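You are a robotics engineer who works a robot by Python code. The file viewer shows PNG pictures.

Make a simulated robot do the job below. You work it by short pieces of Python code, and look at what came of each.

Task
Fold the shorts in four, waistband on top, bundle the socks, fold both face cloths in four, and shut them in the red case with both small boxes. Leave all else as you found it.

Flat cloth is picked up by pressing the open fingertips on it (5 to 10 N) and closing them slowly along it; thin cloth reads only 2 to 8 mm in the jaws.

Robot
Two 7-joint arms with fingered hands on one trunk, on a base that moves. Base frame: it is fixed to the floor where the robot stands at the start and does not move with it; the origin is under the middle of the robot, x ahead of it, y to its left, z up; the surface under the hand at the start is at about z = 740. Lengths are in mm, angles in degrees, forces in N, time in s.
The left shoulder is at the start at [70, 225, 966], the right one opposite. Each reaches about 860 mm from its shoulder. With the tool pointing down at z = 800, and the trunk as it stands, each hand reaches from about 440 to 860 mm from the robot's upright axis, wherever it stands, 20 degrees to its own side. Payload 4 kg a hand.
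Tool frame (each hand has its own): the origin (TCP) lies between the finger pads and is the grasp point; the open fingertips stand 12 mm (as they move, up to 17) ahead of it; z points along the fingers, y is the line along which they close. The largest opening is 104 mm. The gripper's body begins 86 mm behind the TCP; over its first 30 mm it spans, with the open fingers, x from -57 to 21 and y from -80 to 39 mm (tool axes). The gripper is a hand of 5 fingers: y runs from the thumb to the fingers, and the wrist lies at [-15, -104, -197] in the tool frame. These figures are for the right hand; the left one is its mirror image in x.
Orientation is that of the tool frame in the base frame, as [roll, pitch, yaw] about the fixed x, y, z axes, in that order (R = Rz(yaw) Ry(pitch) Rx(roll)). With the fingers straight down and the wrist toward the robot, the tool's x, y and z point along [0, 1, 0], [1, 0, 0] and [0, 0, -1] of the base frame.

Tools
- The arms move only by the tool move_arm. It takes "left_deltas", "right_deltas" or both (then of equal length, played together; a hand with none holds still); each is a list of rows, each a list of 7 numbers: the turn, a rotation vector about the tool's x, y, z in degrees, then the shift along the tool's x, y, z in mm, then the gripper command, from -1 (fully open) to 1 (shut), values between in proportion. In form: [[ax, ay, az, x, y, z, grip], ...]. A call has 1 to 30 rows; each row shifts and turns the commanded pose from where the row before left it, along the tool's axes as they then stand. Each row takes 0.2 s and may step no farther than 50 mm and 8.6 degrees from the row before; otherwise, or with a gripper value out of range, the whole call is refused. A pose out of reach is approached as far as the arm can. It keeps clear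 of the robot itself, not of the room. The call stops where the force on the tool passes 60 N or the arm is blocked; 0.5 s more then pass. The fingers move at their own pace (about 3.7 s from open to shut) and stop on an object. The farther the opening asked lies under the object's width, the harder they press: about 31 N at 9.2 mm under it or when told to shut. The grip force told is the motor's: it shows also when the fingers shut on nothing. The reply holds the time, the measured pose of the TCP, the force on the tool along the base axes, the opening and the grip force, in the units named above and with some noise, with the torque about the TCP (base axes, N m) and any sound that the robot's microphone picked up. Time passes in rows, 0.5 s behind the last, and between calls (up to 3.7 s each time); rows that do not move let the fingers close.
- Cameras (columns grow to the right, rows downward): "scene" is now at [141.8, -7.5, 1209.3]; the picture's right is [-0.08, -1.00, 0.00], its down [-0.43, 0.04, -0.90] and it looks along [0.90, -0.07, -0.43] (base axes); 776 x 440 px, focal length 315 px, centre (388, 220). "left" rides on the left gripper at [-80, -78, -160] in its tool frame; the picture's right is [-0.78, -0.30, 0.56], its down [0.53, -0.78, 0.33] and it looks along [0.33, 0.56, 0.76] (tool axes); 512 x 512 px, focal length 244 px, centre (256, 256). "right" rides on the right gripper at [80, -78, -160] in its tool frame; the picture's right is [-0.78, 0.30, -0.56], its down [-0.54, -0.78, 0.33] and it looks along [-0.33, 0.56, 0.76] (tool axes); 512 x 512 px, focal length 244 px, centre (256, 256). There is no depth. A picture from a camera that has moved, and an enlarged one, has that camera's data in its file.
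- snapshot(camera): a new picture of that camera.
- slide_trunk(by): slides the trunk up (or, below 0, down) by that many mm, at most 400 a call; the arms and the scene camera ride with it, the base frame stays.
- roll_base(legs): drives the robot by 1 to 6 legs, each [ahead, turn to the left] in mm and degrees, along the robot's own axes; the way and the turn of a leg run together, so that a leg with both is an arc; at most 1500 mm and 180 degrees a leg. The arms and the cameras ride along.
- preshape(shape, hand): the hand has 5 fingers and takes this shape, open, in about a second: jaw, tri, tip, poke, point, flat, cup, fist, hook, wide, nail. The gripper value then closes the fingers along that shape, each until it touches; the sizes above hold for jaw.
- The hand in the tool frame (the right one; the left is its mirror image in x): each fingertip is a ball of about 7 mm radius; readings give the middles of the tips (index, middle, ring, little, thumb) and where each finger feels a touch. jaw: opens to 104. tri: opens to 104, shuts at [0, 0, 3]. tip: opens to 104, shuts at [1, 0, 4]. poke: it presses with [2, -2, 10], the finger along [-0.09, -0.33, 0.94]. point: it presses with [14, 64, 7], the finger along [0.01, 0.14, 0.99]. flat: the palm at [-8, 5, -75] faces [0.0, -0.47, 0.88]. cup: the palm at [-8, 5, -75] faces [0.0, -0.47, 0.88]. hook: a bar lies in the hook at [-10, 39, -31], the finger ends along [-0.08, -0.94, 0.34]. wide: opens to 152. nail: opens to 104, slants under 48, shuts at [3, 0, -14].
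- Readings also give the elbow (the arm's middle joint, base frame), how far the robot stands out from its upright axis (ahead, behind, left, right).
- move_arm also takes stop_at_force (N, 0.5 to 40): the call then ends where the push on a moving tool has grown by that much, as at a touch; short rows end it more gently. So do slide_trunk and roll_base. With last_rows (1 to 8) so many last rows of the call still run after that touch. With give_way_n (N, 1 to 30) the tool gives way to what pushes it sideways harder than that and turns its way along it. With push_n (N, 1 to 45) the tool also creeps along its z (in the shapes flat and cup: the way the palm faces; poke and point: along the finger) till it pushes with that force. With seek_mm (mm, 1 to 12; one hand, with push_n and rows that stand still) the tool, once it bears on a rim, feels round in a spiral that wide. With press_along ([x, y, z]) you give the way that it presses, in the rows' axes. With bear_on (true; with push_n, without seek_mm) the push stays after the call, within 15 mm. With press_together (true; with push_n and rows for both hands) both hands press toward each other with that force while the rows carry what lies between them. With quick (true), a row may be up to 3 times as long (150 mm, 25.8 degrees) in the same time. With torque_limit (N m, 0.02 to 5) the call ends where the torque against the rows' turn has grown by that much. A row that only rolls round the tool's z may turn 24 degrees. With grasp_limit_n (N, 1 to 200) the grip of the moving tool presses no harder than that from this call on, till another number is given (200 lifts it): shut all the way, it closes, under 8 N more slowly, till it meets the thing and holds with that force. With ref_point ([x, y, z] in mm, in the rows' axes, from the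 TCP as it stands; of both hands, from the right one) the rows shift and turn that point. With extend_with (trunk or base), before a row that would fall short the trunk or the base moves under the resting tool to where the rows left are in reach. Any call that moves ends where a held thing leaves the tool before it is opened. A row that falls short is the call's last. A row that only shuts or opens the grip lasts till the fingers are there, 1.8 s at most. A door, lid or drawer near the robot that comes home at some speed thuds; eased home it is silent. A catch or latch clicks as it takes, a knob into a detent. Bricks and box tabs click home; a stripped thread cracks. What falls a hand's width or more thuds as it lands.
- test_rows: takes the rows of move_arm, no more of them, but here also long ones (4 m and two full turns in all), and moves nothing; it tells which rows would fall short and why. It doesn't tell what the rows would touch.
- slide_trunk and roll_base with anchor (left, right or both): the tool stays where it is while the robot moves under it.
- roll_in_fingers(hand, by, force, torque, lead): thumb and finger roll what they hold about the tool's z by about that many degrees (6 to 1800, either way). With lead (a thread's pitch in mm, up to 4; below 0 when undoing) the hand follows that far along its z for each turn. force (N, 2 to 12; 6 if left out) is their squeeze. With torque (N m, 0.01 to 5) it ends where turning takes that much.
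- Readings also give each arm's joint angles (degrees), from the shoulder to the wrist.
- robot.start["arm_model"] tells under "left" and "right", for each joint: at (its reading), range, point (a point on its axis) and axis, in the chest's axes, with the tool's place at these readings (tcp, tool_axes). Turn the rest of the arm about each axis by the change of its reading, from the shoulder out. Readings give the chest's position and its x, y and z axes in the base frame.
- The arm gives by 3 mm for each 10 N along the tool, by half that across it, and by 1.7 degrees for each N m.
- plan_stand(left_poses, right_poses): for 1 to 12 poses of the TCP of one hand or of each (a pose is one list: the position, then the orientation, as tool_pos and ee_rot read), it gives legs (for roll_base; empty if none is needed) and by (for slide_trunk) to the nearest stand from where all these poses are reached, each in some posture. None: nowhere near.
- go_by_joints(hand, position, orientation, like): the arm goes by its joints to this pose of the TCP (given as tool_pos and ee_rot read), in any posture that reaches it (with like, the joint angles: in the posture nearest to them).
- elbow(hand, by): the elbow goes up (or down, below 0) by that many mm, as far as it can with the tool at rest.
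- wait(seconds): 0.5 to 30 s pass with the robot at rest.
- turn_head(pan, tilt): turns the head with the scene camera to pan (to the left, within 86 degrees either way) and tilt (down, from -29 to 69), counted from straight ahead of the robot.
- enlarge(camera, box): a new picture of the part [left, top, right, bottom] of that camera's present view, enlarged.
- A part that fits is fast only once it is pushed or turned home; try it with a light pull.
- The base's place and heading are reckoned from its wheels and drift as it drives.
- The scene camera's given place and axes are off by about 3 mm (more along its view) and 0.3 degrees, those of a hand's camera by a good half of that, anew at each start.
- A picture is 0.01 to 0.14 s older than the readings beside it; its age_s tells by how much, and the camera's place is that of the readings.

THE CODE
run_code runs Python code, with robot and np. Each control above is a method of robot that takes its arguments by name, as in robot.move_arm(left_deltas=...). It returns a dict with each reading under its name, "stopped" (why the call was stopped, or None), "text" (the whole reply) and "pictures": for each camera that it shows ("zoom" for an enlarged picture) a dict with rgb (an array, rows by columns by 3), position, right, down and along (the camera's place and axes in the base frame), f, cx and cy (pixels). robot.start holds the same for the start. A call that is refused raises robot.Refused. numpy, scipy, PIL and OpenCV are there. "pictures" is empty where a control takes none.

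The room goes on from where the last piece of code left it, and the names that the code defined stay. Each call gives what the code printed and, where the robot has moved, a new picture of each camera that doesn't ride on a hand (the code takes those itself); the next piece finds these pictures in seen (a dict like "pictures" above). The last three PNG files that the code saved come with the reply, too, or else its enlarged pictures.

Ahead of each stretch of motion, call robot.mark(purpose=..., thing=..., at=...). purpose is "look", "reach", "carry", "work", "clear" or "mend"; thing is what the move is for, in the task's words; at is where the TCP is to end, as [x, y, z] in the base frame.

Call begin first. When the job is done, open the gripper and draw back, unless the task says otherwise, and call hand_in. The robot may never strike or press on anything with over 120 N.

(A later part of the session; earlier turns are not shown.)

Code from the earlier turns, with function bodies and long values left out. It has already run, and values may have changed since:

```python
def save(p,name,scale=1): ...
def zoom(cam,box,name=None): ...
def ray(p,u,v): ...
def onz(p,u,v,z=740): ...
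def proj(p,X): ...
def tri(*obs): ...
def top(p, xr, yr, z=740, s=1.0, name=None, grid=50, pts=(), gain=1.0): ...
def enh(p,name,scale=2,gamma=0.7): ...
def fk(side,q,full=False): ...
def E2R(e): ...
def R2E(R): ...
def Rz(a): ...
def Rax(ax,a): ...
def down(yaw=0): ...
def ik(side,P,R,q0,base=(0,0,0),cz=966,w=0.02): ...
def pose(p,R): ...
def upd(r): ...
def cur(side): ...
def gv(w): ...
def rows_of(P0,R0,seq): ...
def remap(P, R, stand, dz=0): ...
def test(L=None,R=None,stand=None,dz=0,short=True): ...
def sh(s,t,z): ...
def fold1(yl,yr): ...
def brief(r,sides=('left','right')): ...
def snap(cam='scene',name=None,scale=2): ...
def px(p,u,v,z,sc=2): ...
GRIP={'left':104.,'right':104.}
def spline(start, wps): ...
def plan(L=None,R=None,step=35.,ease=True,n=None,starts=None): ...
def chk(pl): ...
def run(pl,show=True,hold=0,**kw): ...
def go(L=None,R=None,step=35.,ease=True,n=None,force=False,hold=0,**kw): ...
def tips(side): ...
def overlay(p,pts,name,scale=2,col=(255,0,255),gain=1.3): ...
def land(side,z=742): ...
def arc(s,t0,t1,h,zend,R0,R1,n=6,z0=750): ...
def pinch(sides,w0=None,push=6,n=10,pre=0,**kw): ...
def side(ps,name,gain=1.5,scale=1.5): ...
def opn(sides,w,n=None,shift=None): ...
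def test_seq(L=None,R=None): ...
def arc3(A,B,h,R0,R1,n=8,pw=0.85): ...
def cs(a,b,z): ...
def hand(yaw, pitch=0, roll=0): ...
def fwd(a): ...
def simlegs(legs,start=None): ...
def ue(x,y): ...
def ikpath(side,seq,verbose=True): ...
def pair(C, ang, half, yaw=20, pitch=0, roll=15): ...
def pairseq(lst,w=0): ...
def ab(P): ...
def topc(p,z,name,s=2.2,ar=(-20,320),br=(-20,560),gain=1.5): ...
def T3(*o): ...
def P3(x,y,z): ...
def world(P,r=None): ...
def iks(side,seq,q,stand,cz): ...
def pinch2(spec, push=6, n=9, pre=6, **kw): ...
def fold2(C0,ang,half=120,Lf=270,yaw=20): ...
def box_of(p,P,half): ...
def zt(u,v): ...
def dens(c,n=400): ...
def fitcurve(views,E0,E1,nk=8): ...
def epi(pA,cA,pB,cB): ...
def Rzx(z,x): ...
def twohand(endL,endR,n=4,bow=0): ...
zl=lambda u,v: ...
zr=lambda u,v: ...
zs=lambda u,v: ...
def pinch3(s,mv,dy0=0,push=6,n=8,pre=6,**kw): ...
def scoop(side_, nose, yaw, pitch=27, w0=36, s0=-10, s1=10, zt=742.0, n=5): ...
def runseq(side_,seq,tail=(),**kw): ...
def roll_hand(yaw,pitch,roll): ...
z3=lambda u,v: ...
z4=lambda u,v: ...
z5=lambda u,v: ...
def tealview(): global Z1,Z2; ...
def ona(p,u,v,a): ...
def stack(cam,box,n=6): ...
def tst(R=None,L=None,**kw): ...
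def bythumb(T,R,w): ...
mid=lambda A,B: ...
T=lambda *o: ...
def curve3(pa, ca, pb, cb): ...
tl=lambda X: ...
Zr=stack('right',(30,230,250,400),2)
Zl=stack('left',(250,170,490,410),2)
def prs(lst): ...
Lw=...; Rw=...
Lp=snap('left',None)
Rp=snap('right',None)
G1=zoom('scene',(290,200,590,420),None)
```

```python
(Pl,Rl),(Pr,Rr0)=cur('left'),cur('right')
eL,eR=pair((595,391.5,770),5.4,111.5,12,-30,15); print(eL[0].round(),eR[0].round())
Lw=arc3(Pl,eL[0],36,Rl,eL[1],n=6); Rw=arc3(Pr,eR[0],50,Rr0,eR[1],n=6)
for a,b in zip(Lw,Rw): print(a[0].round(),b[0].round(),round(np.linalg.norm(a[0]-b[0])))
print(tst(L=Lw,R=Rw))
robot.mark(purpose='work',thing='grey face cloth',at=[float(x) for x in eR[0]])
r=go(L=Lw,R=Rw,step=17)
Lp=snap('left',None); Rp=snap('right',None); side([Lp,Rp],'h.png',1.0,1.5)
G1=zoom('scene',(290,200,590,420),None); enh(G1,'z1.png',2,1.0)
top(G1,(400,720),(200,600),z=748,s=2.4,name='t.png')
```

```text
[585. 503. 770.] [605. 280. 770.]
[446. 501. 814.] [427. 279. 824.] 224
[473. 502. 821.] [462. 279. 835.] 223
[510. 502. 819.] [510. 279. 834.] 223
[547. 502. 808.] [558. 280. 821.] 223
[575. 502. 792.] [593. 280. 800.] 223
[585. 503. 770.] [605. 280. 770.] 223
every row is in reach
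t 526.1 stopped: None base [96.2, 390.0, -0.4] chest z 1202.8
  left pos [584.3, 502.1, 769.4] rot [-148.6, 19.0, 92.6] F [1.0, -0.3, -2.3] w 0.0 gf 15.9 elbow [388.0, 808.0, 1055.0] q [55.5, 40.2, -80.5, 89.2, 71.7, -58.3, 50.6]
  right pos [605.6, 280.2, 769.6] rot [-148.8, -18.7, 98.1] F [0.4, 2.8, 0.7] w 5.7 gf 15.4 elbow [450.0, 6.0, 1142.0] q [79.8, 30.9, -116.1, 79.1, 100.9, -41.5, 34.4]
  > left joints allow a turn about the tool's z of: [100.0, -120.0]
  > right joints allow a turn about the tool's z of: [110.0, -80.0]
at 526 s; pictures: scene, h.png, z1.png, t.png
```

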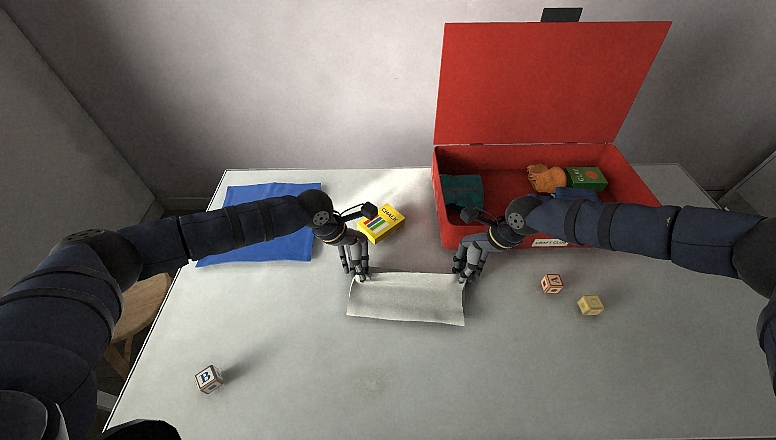

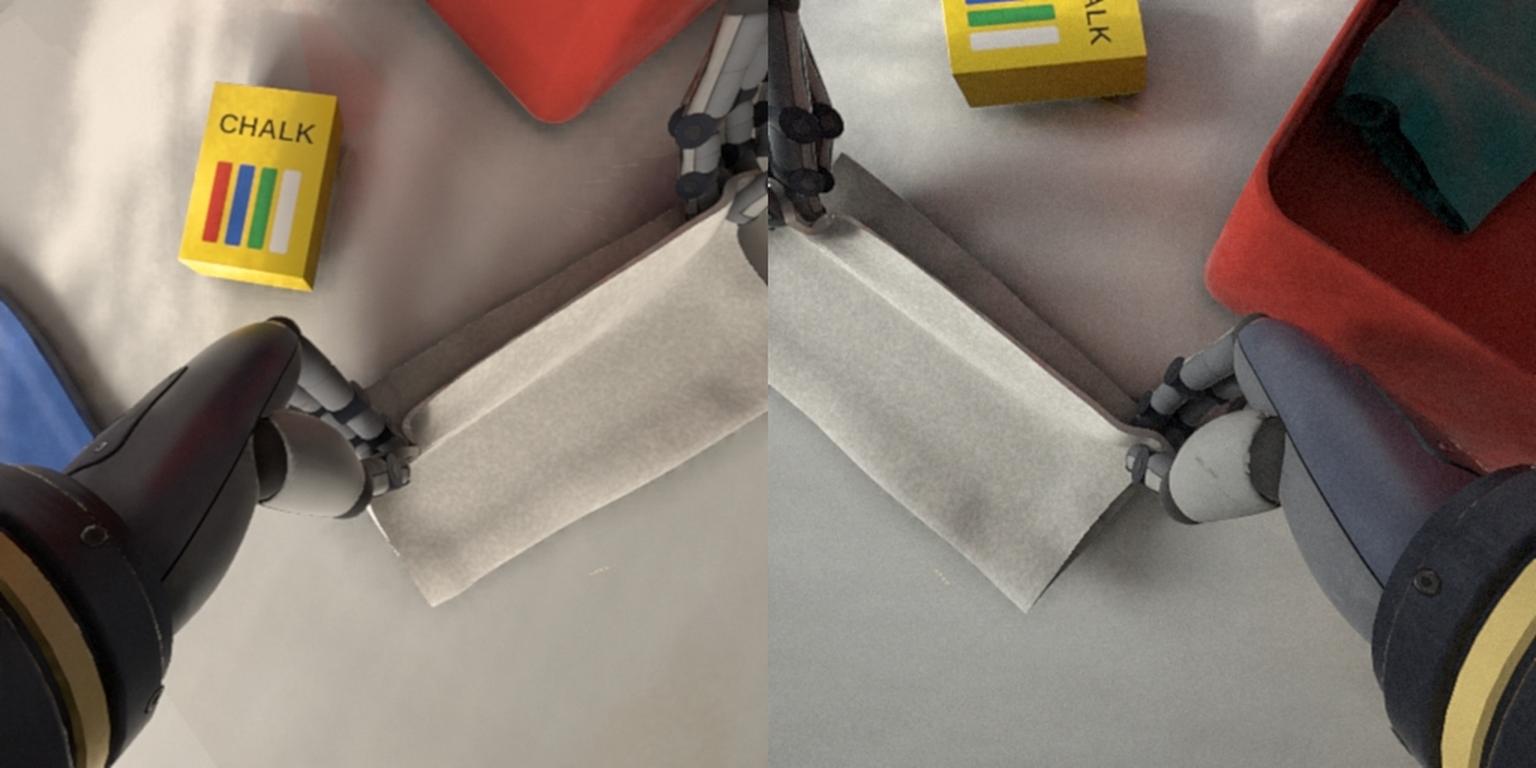

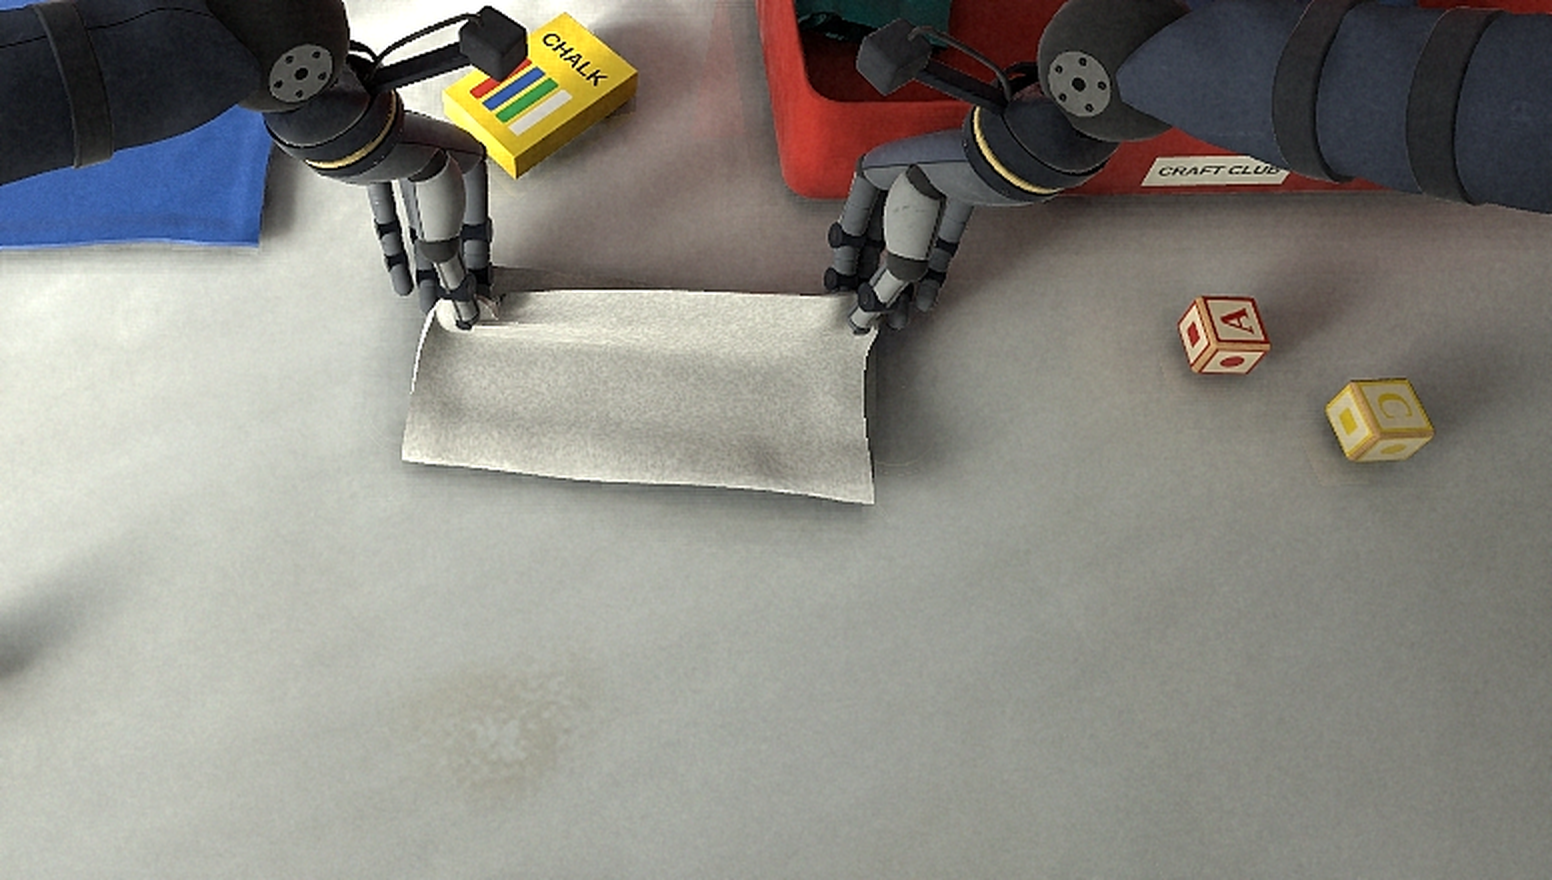

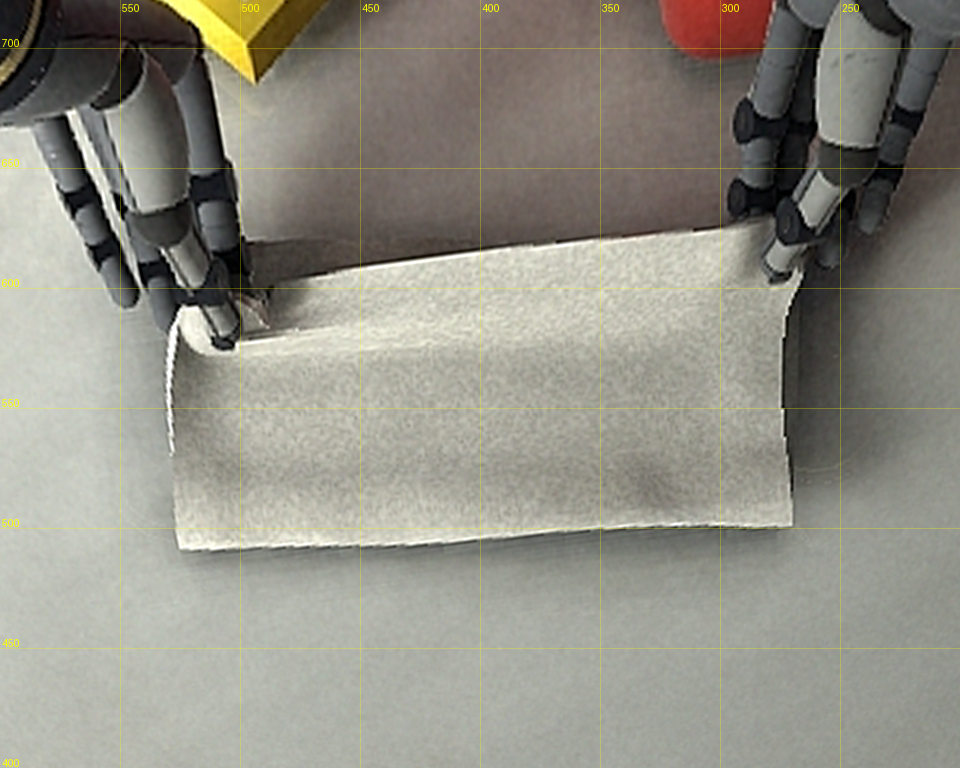

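```python
(Pl,Rl),(Pr,Rr0)=cur('left'),cur('right')
def lp(P,pitch,roll=15,ang=4): return (np.array(P,float),pair((0,0,0),ang,0,12,pitch,roll)[0][1])
def rp(P,pitch,roll=15,ang=4): return (np.array(P,float),pair((0,0,0),ang,0,12,pitch,roll)[1][1])
Ls=[(*lp([589,502,769],-30),0),(*lp([594,502,768],-30),0),(*lp([593,502,769],-30),8),(*lp([591,502,770],-30),14),(*lp([590,502,771],-30),20),(*lp([590,502,772],-30),26),(*lp([596,503,772],-30),30),(*lp([606,505,773],-29),30),(*lp([617,508,775],-27),30),(*lp([627,512,782],-24),30),(*lp([632,518,798],-20),30),(*lp([630,528,822],-15),30)]
Rs=[(*rp([604.5,280,769],-29),0),(*rp([604,280,768],-28),0),(*rp([603,280,769],-27),12),(*rp([602,280,770],-26),17),(*rp([601,280,771],-25),22),(*rp([601,280,771.5],-24),26),(*rp([605,280,772],-22),30),(*rp([611,280,772],-19),30),(*rp([618,280,774],-16),30),(*rp([623,281,781],-13),30),(*rp([624,284,797],-10),30),(*rp([618,292,820],-6),34)]
for s in Rs[::2]: print((s[0]+s[1]@np.array([0,s[2]/2+36,-60])).round(),(s[0]+s[1]@np.array([0,42,-90])).round(),ab(s[0]+s[1]@np.array([0,42,-90])))
print(tst(L=Ls,R=Rs))
def runboth(Ls,Rs,**kw):
    d={s+'_deltas':rows_of(*cur(s),[(p,R_,gv(w)) for p,R_,w in q]) for s,q in(('left',Ls),('right',Rs))}
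    r=robot.move_arm(**d,**kw); GRIP['left']=Ls[-1][2]; GRIP['right']=Rs[-1][2]; brief(r); return r
robot.mark(purpose='clear',thing='grey face cloth',at=[float(x) for x in Rs[-1][0]])
r=runboth(Ls,Rs)
Lp=snap('left',None); Rp=snap('right',None); side([Lp,Rp],'h.png',1.0,1.5)
G1=stack('scene',(320,240,500,350),2); enh(G1,'z1.png',2,1.0)
top(G1,(450,680),(220,570),z=750,s=3,name='t.png')
```

```text
[667. 277. 801.] [688. 272. 823.] [-22.  43. 823.]
[669. 278. 801.] [684. 272. 826.] [-25.  42. 826.]
[670. 279. 803.] [680. 271. 830.] [-29.  42. 830.]
[676. 280. 806.] [681. 271. 835.] [-28.  42. 835.]
[685. 280. 815.] [687. 271. 845.] [-23.  43. 845.]
[687. 284. 845.] [685. 274. 875.] [-24.  40. 875.]
every row is in reach
t 529.7 stopped: None base [96.2, 390.0, -0.4] chest z 1204.5
  left pos [629.5, 528.0, 822.0] rot [-164.9, 17.5, 86.3] F [2.1, -1.4, -2.3] w 29.1 gf 0.0 elbow [377.0, 835.0, 1080.0] q [58.1, 46.1, -78.0, 96.9, 61.2, -54.1, 52.4]
  right pos [617.0, 292.3, 819.7] rot [-173.9, -16.2, 104.3] F [0.6, 0.4, 0.0] w 34.1 gf 0.1 elbow [428.0, -35.0, 1172.0] q [85.0, 39.3, -118.2, 101.8, 49.8, -32.1, 77.1]
  > left joints allow a turn about the tool's z of: [120.0, -150.0]
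  > right joints allow a turn about the tool's z of: [150.0, -20.0]
at 530 s; pictures: scene, h.png, z1.png, t.png
```

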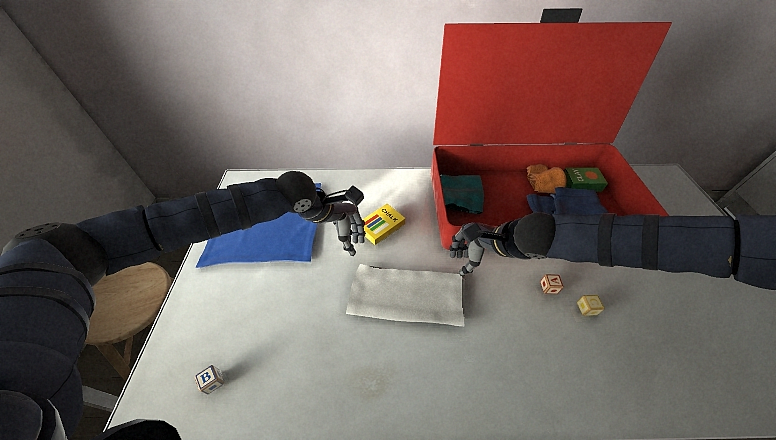

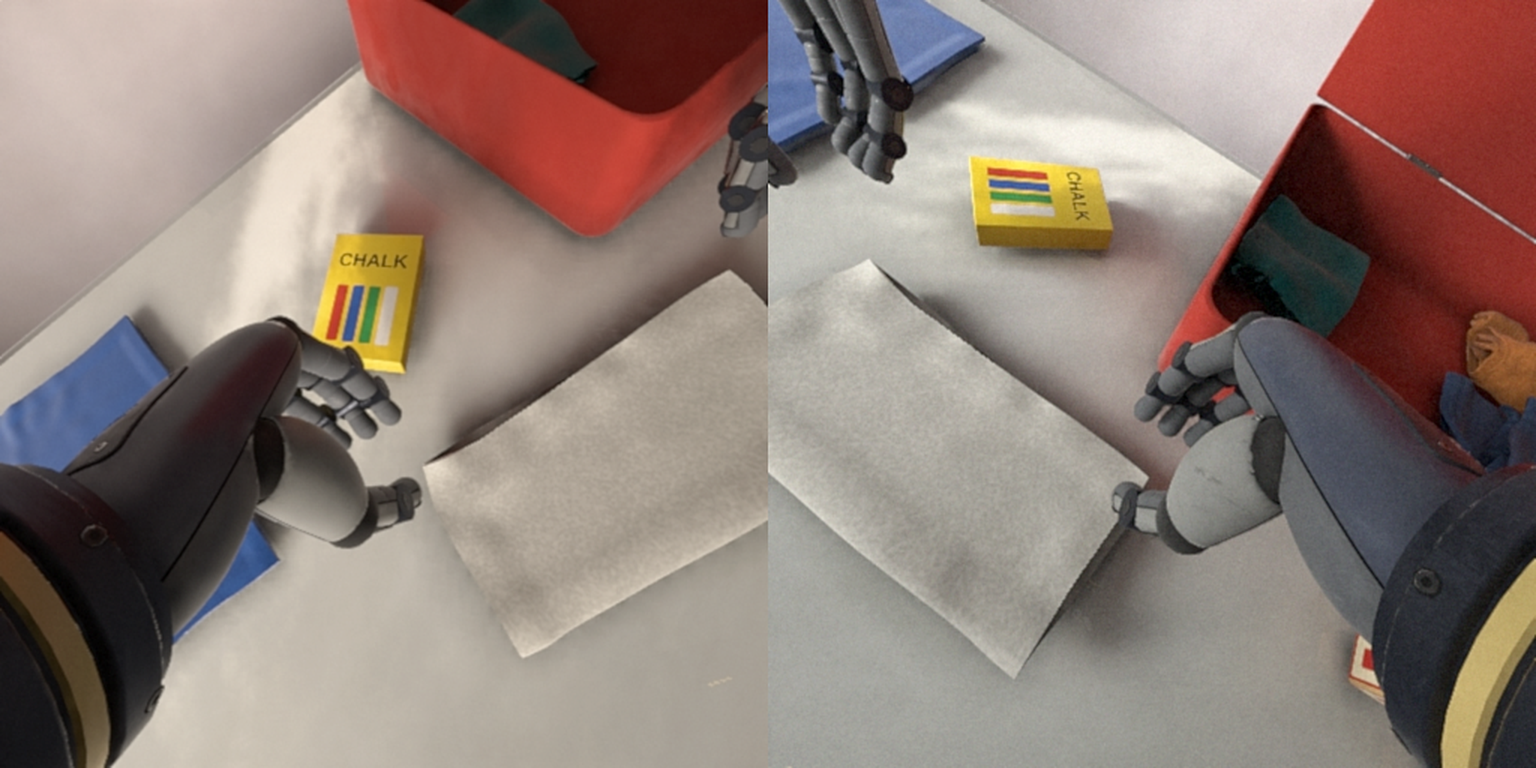

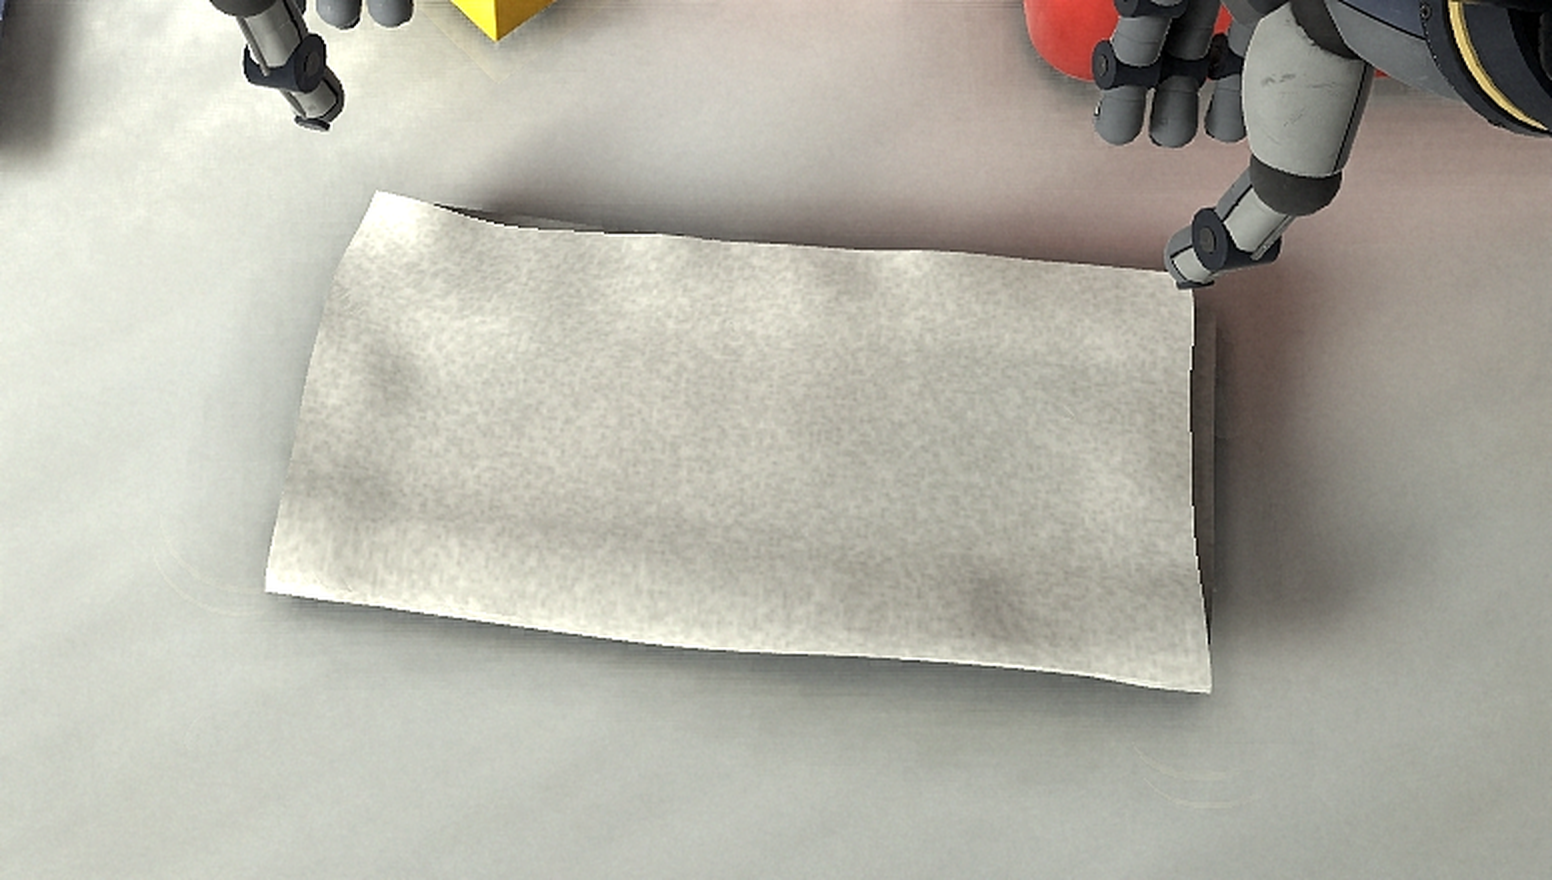

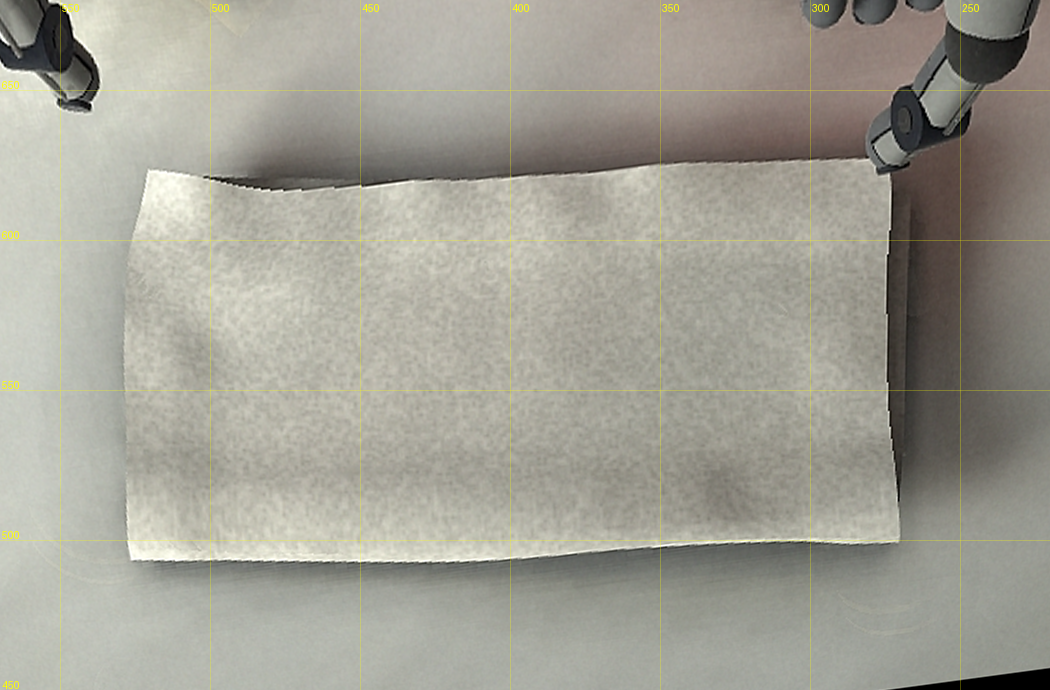

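```python
Rx_=hand(91.5,1.5,0)
Gx=np.array([558,391.5,766.])
Rw=[(np.array([590,335,828.]),hand(50,-2,-8),54),(Gx+[0,-4,26],hand(88,1.5,-1),54),(Gx,Rx_,54)]
Lw=[(np.array([590,580,890.]),hand(-10,-5,15),30),(np.array([510,650,965.]),hand(-12,8,12),30),(np.array([470,680,1000.]),hand(-12,14,10),30)]
ikpath('right',Rw); ikpath('left',Lw)
print(tst(L=Lw,R=Rw))
robot.mark(purpose='reach',thing='grey face cloth',at=[float(x) for x in Gx])
r=go(L=Lw,R=Rw,step=26)
print(tips('right').round())
Z2=zoom('right',(60,150,420,510),None); enh(Z2,'z2.png',2,1.0)
```

```text
q [ 103.   22. -144.  101.   52.   -7.   65.] err 0.0 0.0 elbow [ 470.   50. 1259.] wrist [ 560.  233. 1025.]
q [  97.   12. -144.   91.    5.   12.   81.] err 0.0 0.0 elbow [ 488.  103. 1229.] wrist [573. 277. 986.]
q [  93.   11. -143.   87.    3.   13.   78.] err 0.0 0.0 elbow [ 490.  109. 1204.] wrist [576. 282. 960.]
q [ 59.  62. -75. 117.  56. -53.  55.] err 0.0 0.0 elbow [ 317.  897. 1120.] wrist [ 515.  660. 1085.]
q [ 59.  92. -76. 139.  50. -38.  56.] err 0.0 0.0 elbow [ 179.  945. 1205.] wrist [ 395.  731. 1138.]
q [ 61. 107. -78. 141.  62. -24.  40.] err 17.6 2.4 elbow [ 102.  936. 1247.] wrist [ 354.  778. 1158.]
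left hand would fall short: row 3 (row 3: joint 4 at its end (1 is at the shoulder); short by 17.0 mm and 2.0 degrees; the last pose is in reach with the trunk moved by 50.0 mm; with extend_with the robot looks for a place from which the rows are in reach)
NOT RUN 21 left hand would fall short: row 20, 21 (row 20: joint 4 at its end (1 is at the shoulder); short by 8.0 mm and 1.0 degrees; the last pose is in reach with the trunk moved by 50.0 mm; with extend_with the robot looks for a place from which the rows are in reach)
[[638. 305. 815.]
 [641. 290. 809.]
 [646. 272. 810.]
 [654. 257. 816.]
 [593. 286. 820.]]
at 530 s; pictures: scene, z2.png
```

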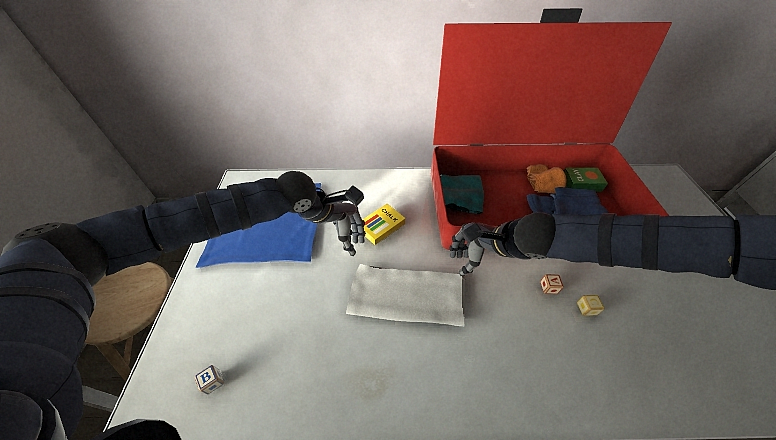

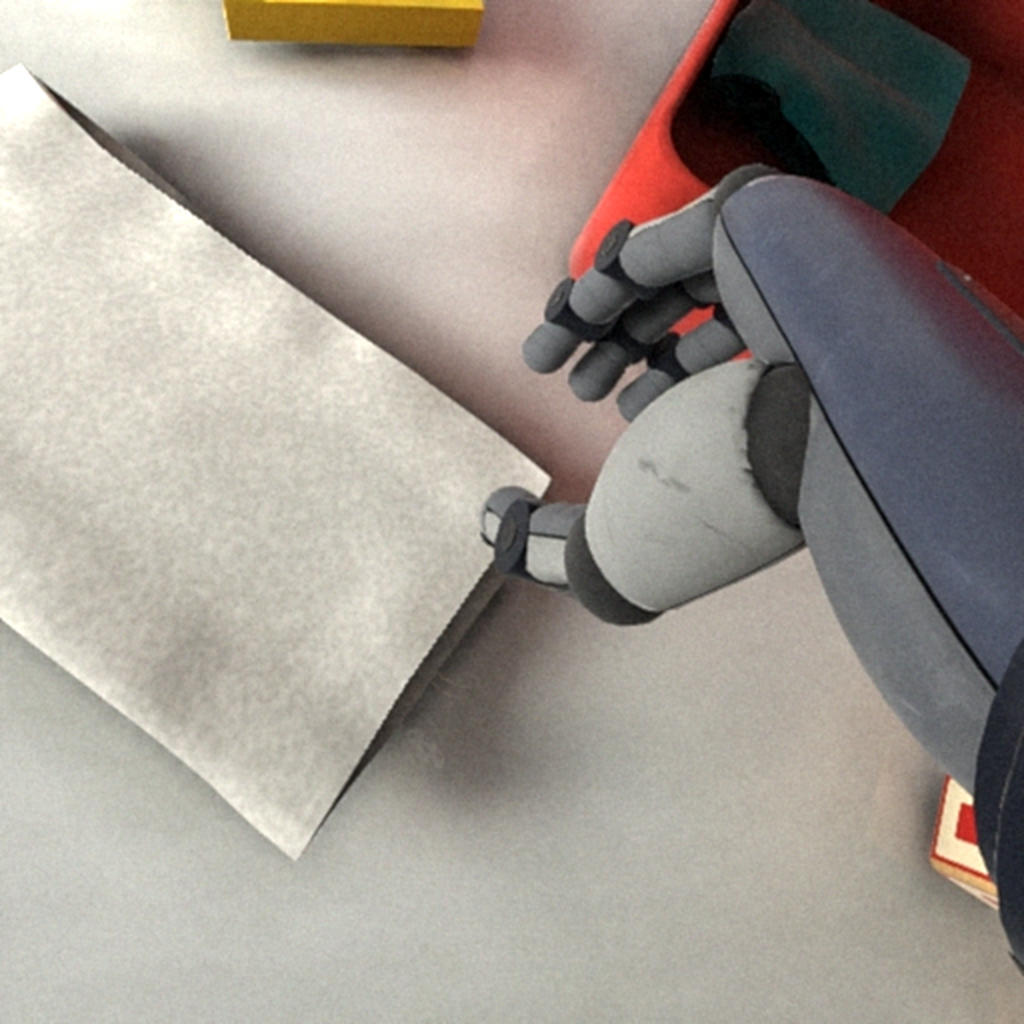

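```python
S=snap('scene',None); enh(S,'s.png',2,0.6)
print('corner',px(S,325,418,0).round(),'base line',px(S,60,740,0).round(),px(S,200,570,0).round(),'stool',px(S,240,600,450).round())
Lw=[(np.array([600,570,880.]),hand(-10,-2,15),30),(np.array([575,615,950.]),hand(-12,16,12),30),(np.array([570,635,990.]),hand(-12,28,10),30)]
ikpath('left',Lw)
print(tst(L=Lw,R=Rw))
```

```text
corner [1298. 1913.    0.] base line [ 384. 1929.    0.] [ 784. 1921.    0.] stool [ 564. 1331.  450.]
q [ 56.  61. -75. 116.  50. -51.  58.] err 0.0 0.0 elbow [ 322.  891. 1110.] wrist [ 515.  652. 1070.]
q [ 52.  79. -71. 131.  32. -38.  67.] err 0.0 0.0 elbow [ 239.  934. 1159.] wrist [ 437.  701. 1104.]
q [ 49.  88. -71. 137.   8. -31.  85.] err 0.0 0.0 elbow [ 199.  943. 1188.] wrist [ 402.  721. 1110.]
every row is in reach
at 530 s; pictures: scene, s.png
```

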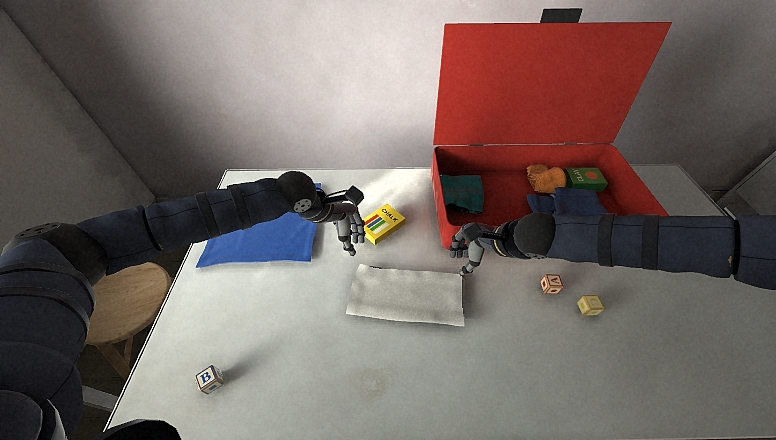

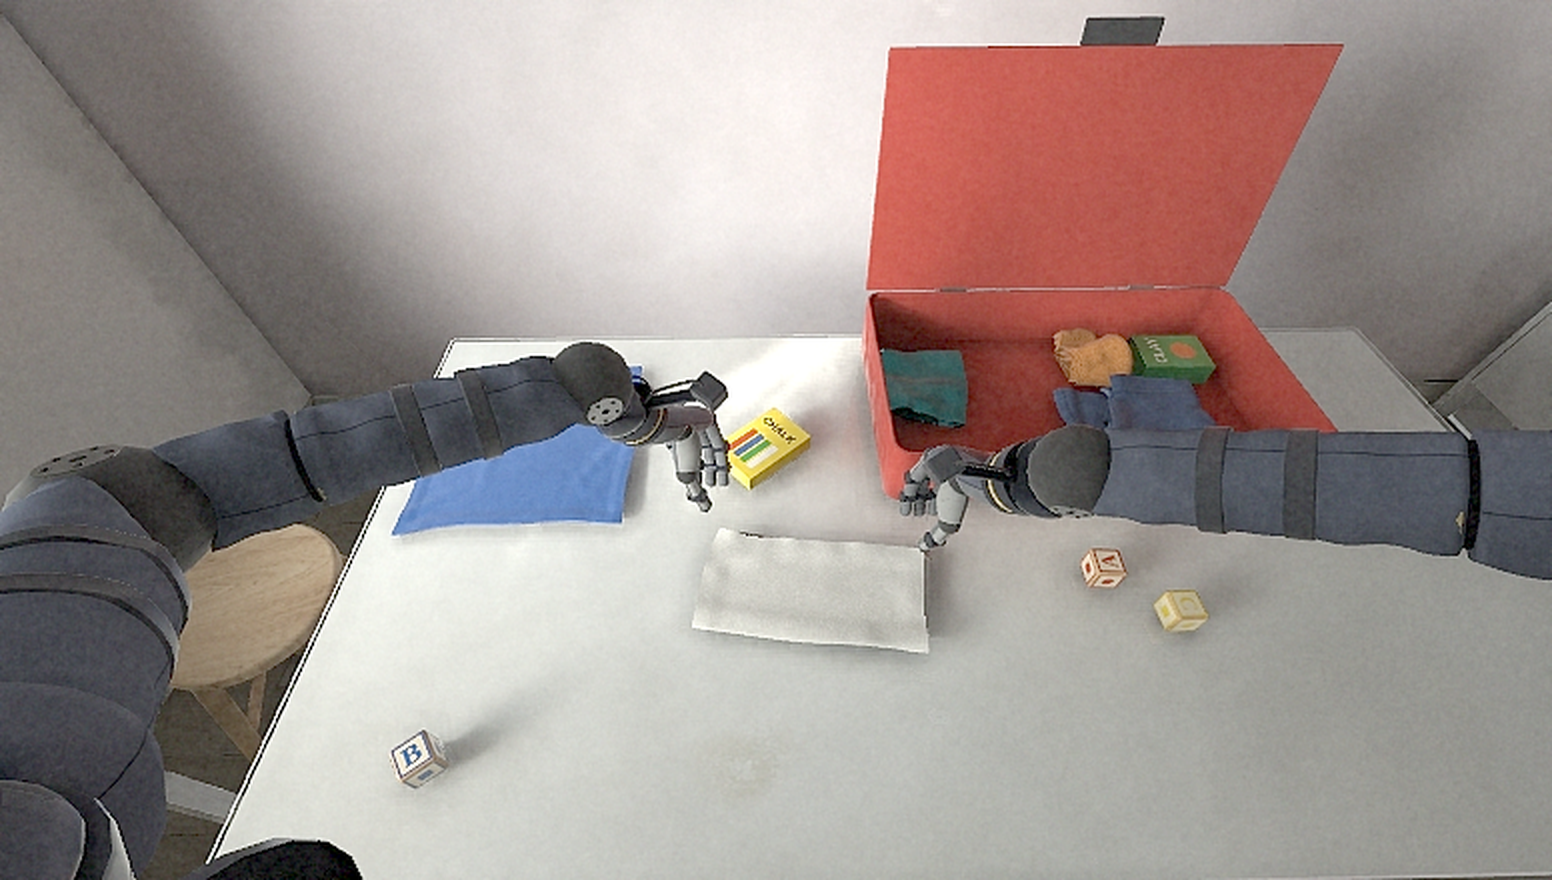

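```python
robot.mark(purpose='reach',thing='grey face cloth',at=[float(x) for x in Gx])
r=go(L=Lw,R=Rw,step=26)
print(tips('right').round())
Z2=zoom('right',(60,150,420,510),None); enh(Z2,'z2.png',2,1.0)
G1=zoom('scene',(320,240,500,350),None); enh(G1,'z1.png',2,1.0)
```

```text
t 535.0 stopped: None base [96.2, 390.0, -0.4] chest z 1202.5
  left pos [569.5, 635.0, 990.2] rot [152.1, 8.7, 73.3] F [0.1, -1.0, -1.9] w 29.1 gf 0.1 elbow [197.0, 941.0, 1187.0] q [48.1, 87.9, -68.8, 136.7, 10.6, -30.7, 82.5]
  right pos [559.1, 391.8, 767.6] rot [178.6, -0.3, -178.5] F [0.5, -0.8, 0.6] w 52.3 gf 0.1 elbow [457.0, 38.0, 1110.0] q [73.7, 25.0, -110.5, 86.7, 105.3, -30.2, -45.6]
  > left joints allow a turn about the tool's z of: [10.0, -110.0]
  > right joints allow a turn about the tool's z of: [0.0, -140.0]
[[552. 426. 765.]
 [569. 426. 764.]
 [586. 427. 768.]
 [601. 430. 780.]
 [561. 358. 764.]]
at 535 s; pictures: scene, z2.png, z1.png
```

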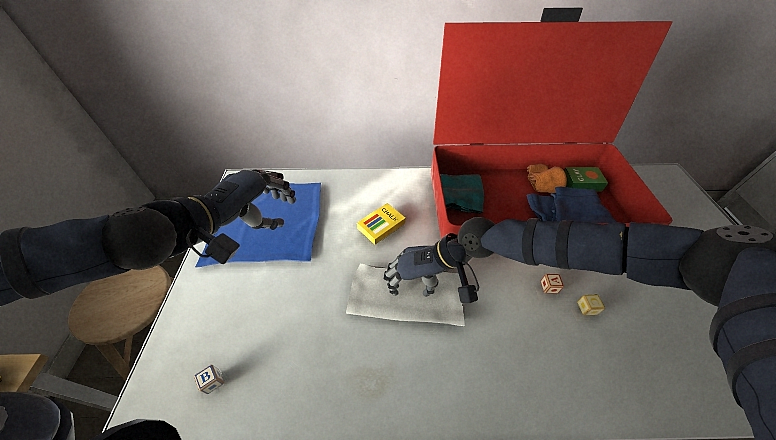

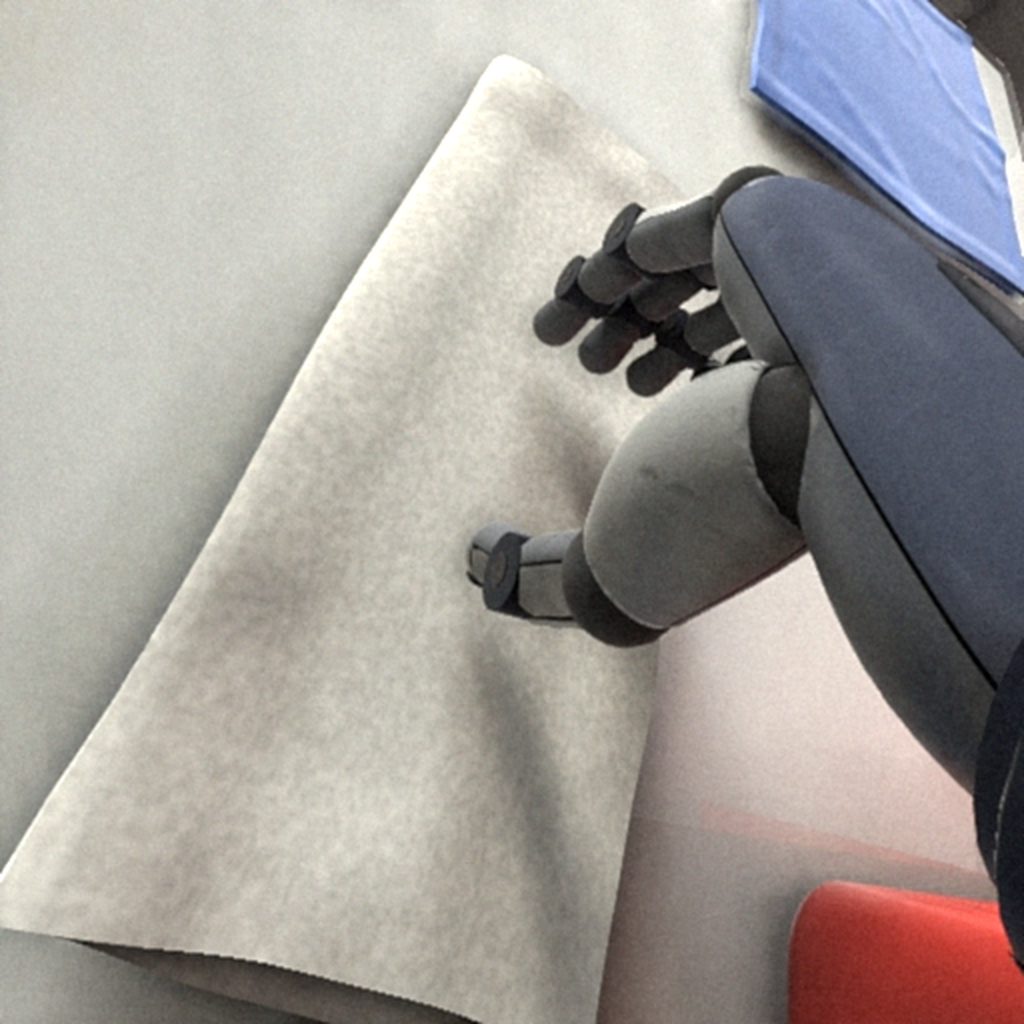

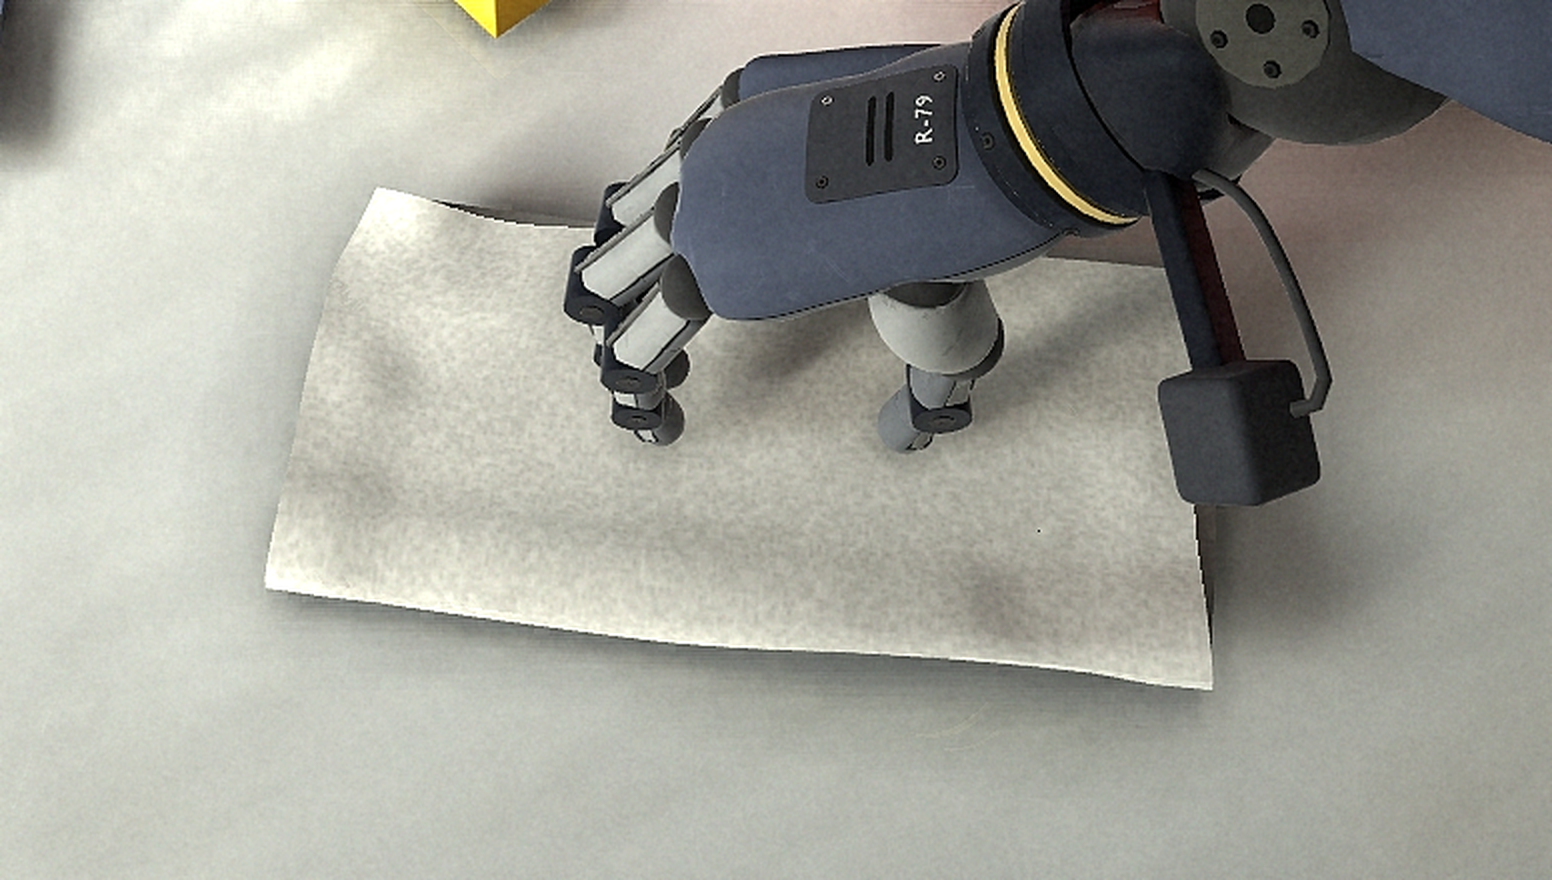

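```python
robot.mark(purpose='work',thing='grey face cloth',at=[559.,392.,757.])
r=pinch3('right',0,push=10,n=11,pre=7,grasp_limit_n=18)
Z2=zoom('right',(60,150,420,510),None); enh(Z2,'z2.png',2,1.0)
G1=zoom('scene',(320,240,500,350),None); enh(G1,'z1.png',2,1.0)
```

```text
t 541.2 stopped: None base [96.2, 390.0, -0.4] chest z 1202.5
  right pos [559.4, 394.0, 755.5] rot [178.0, 0.1, -178.5] F [0.1, 1.2, 10.3] w 17.4 gf 18.0 elbow [454.0, 40.0, 1097.0] q [71.3, 24.6, -109.3, 84.8, 105.3, -29.8, -47.8]
  > left_mean force: [0.48, -0.6, -1.74]
  > right_mean force: [0.13, 0.33, 8.66]
  > right joints allow a turn about the tool's z of: [0.0, -140.0]
[[5.6, 15.1, 2.6], [-10.5, 15.7, 3.3], [-28.1, 12.8, 0.6], [-41.4, 14.5, -12.6], [1.7, -5.8, 0.6]]
at 541 s; pictures: scene, z2.png, z1.png
```

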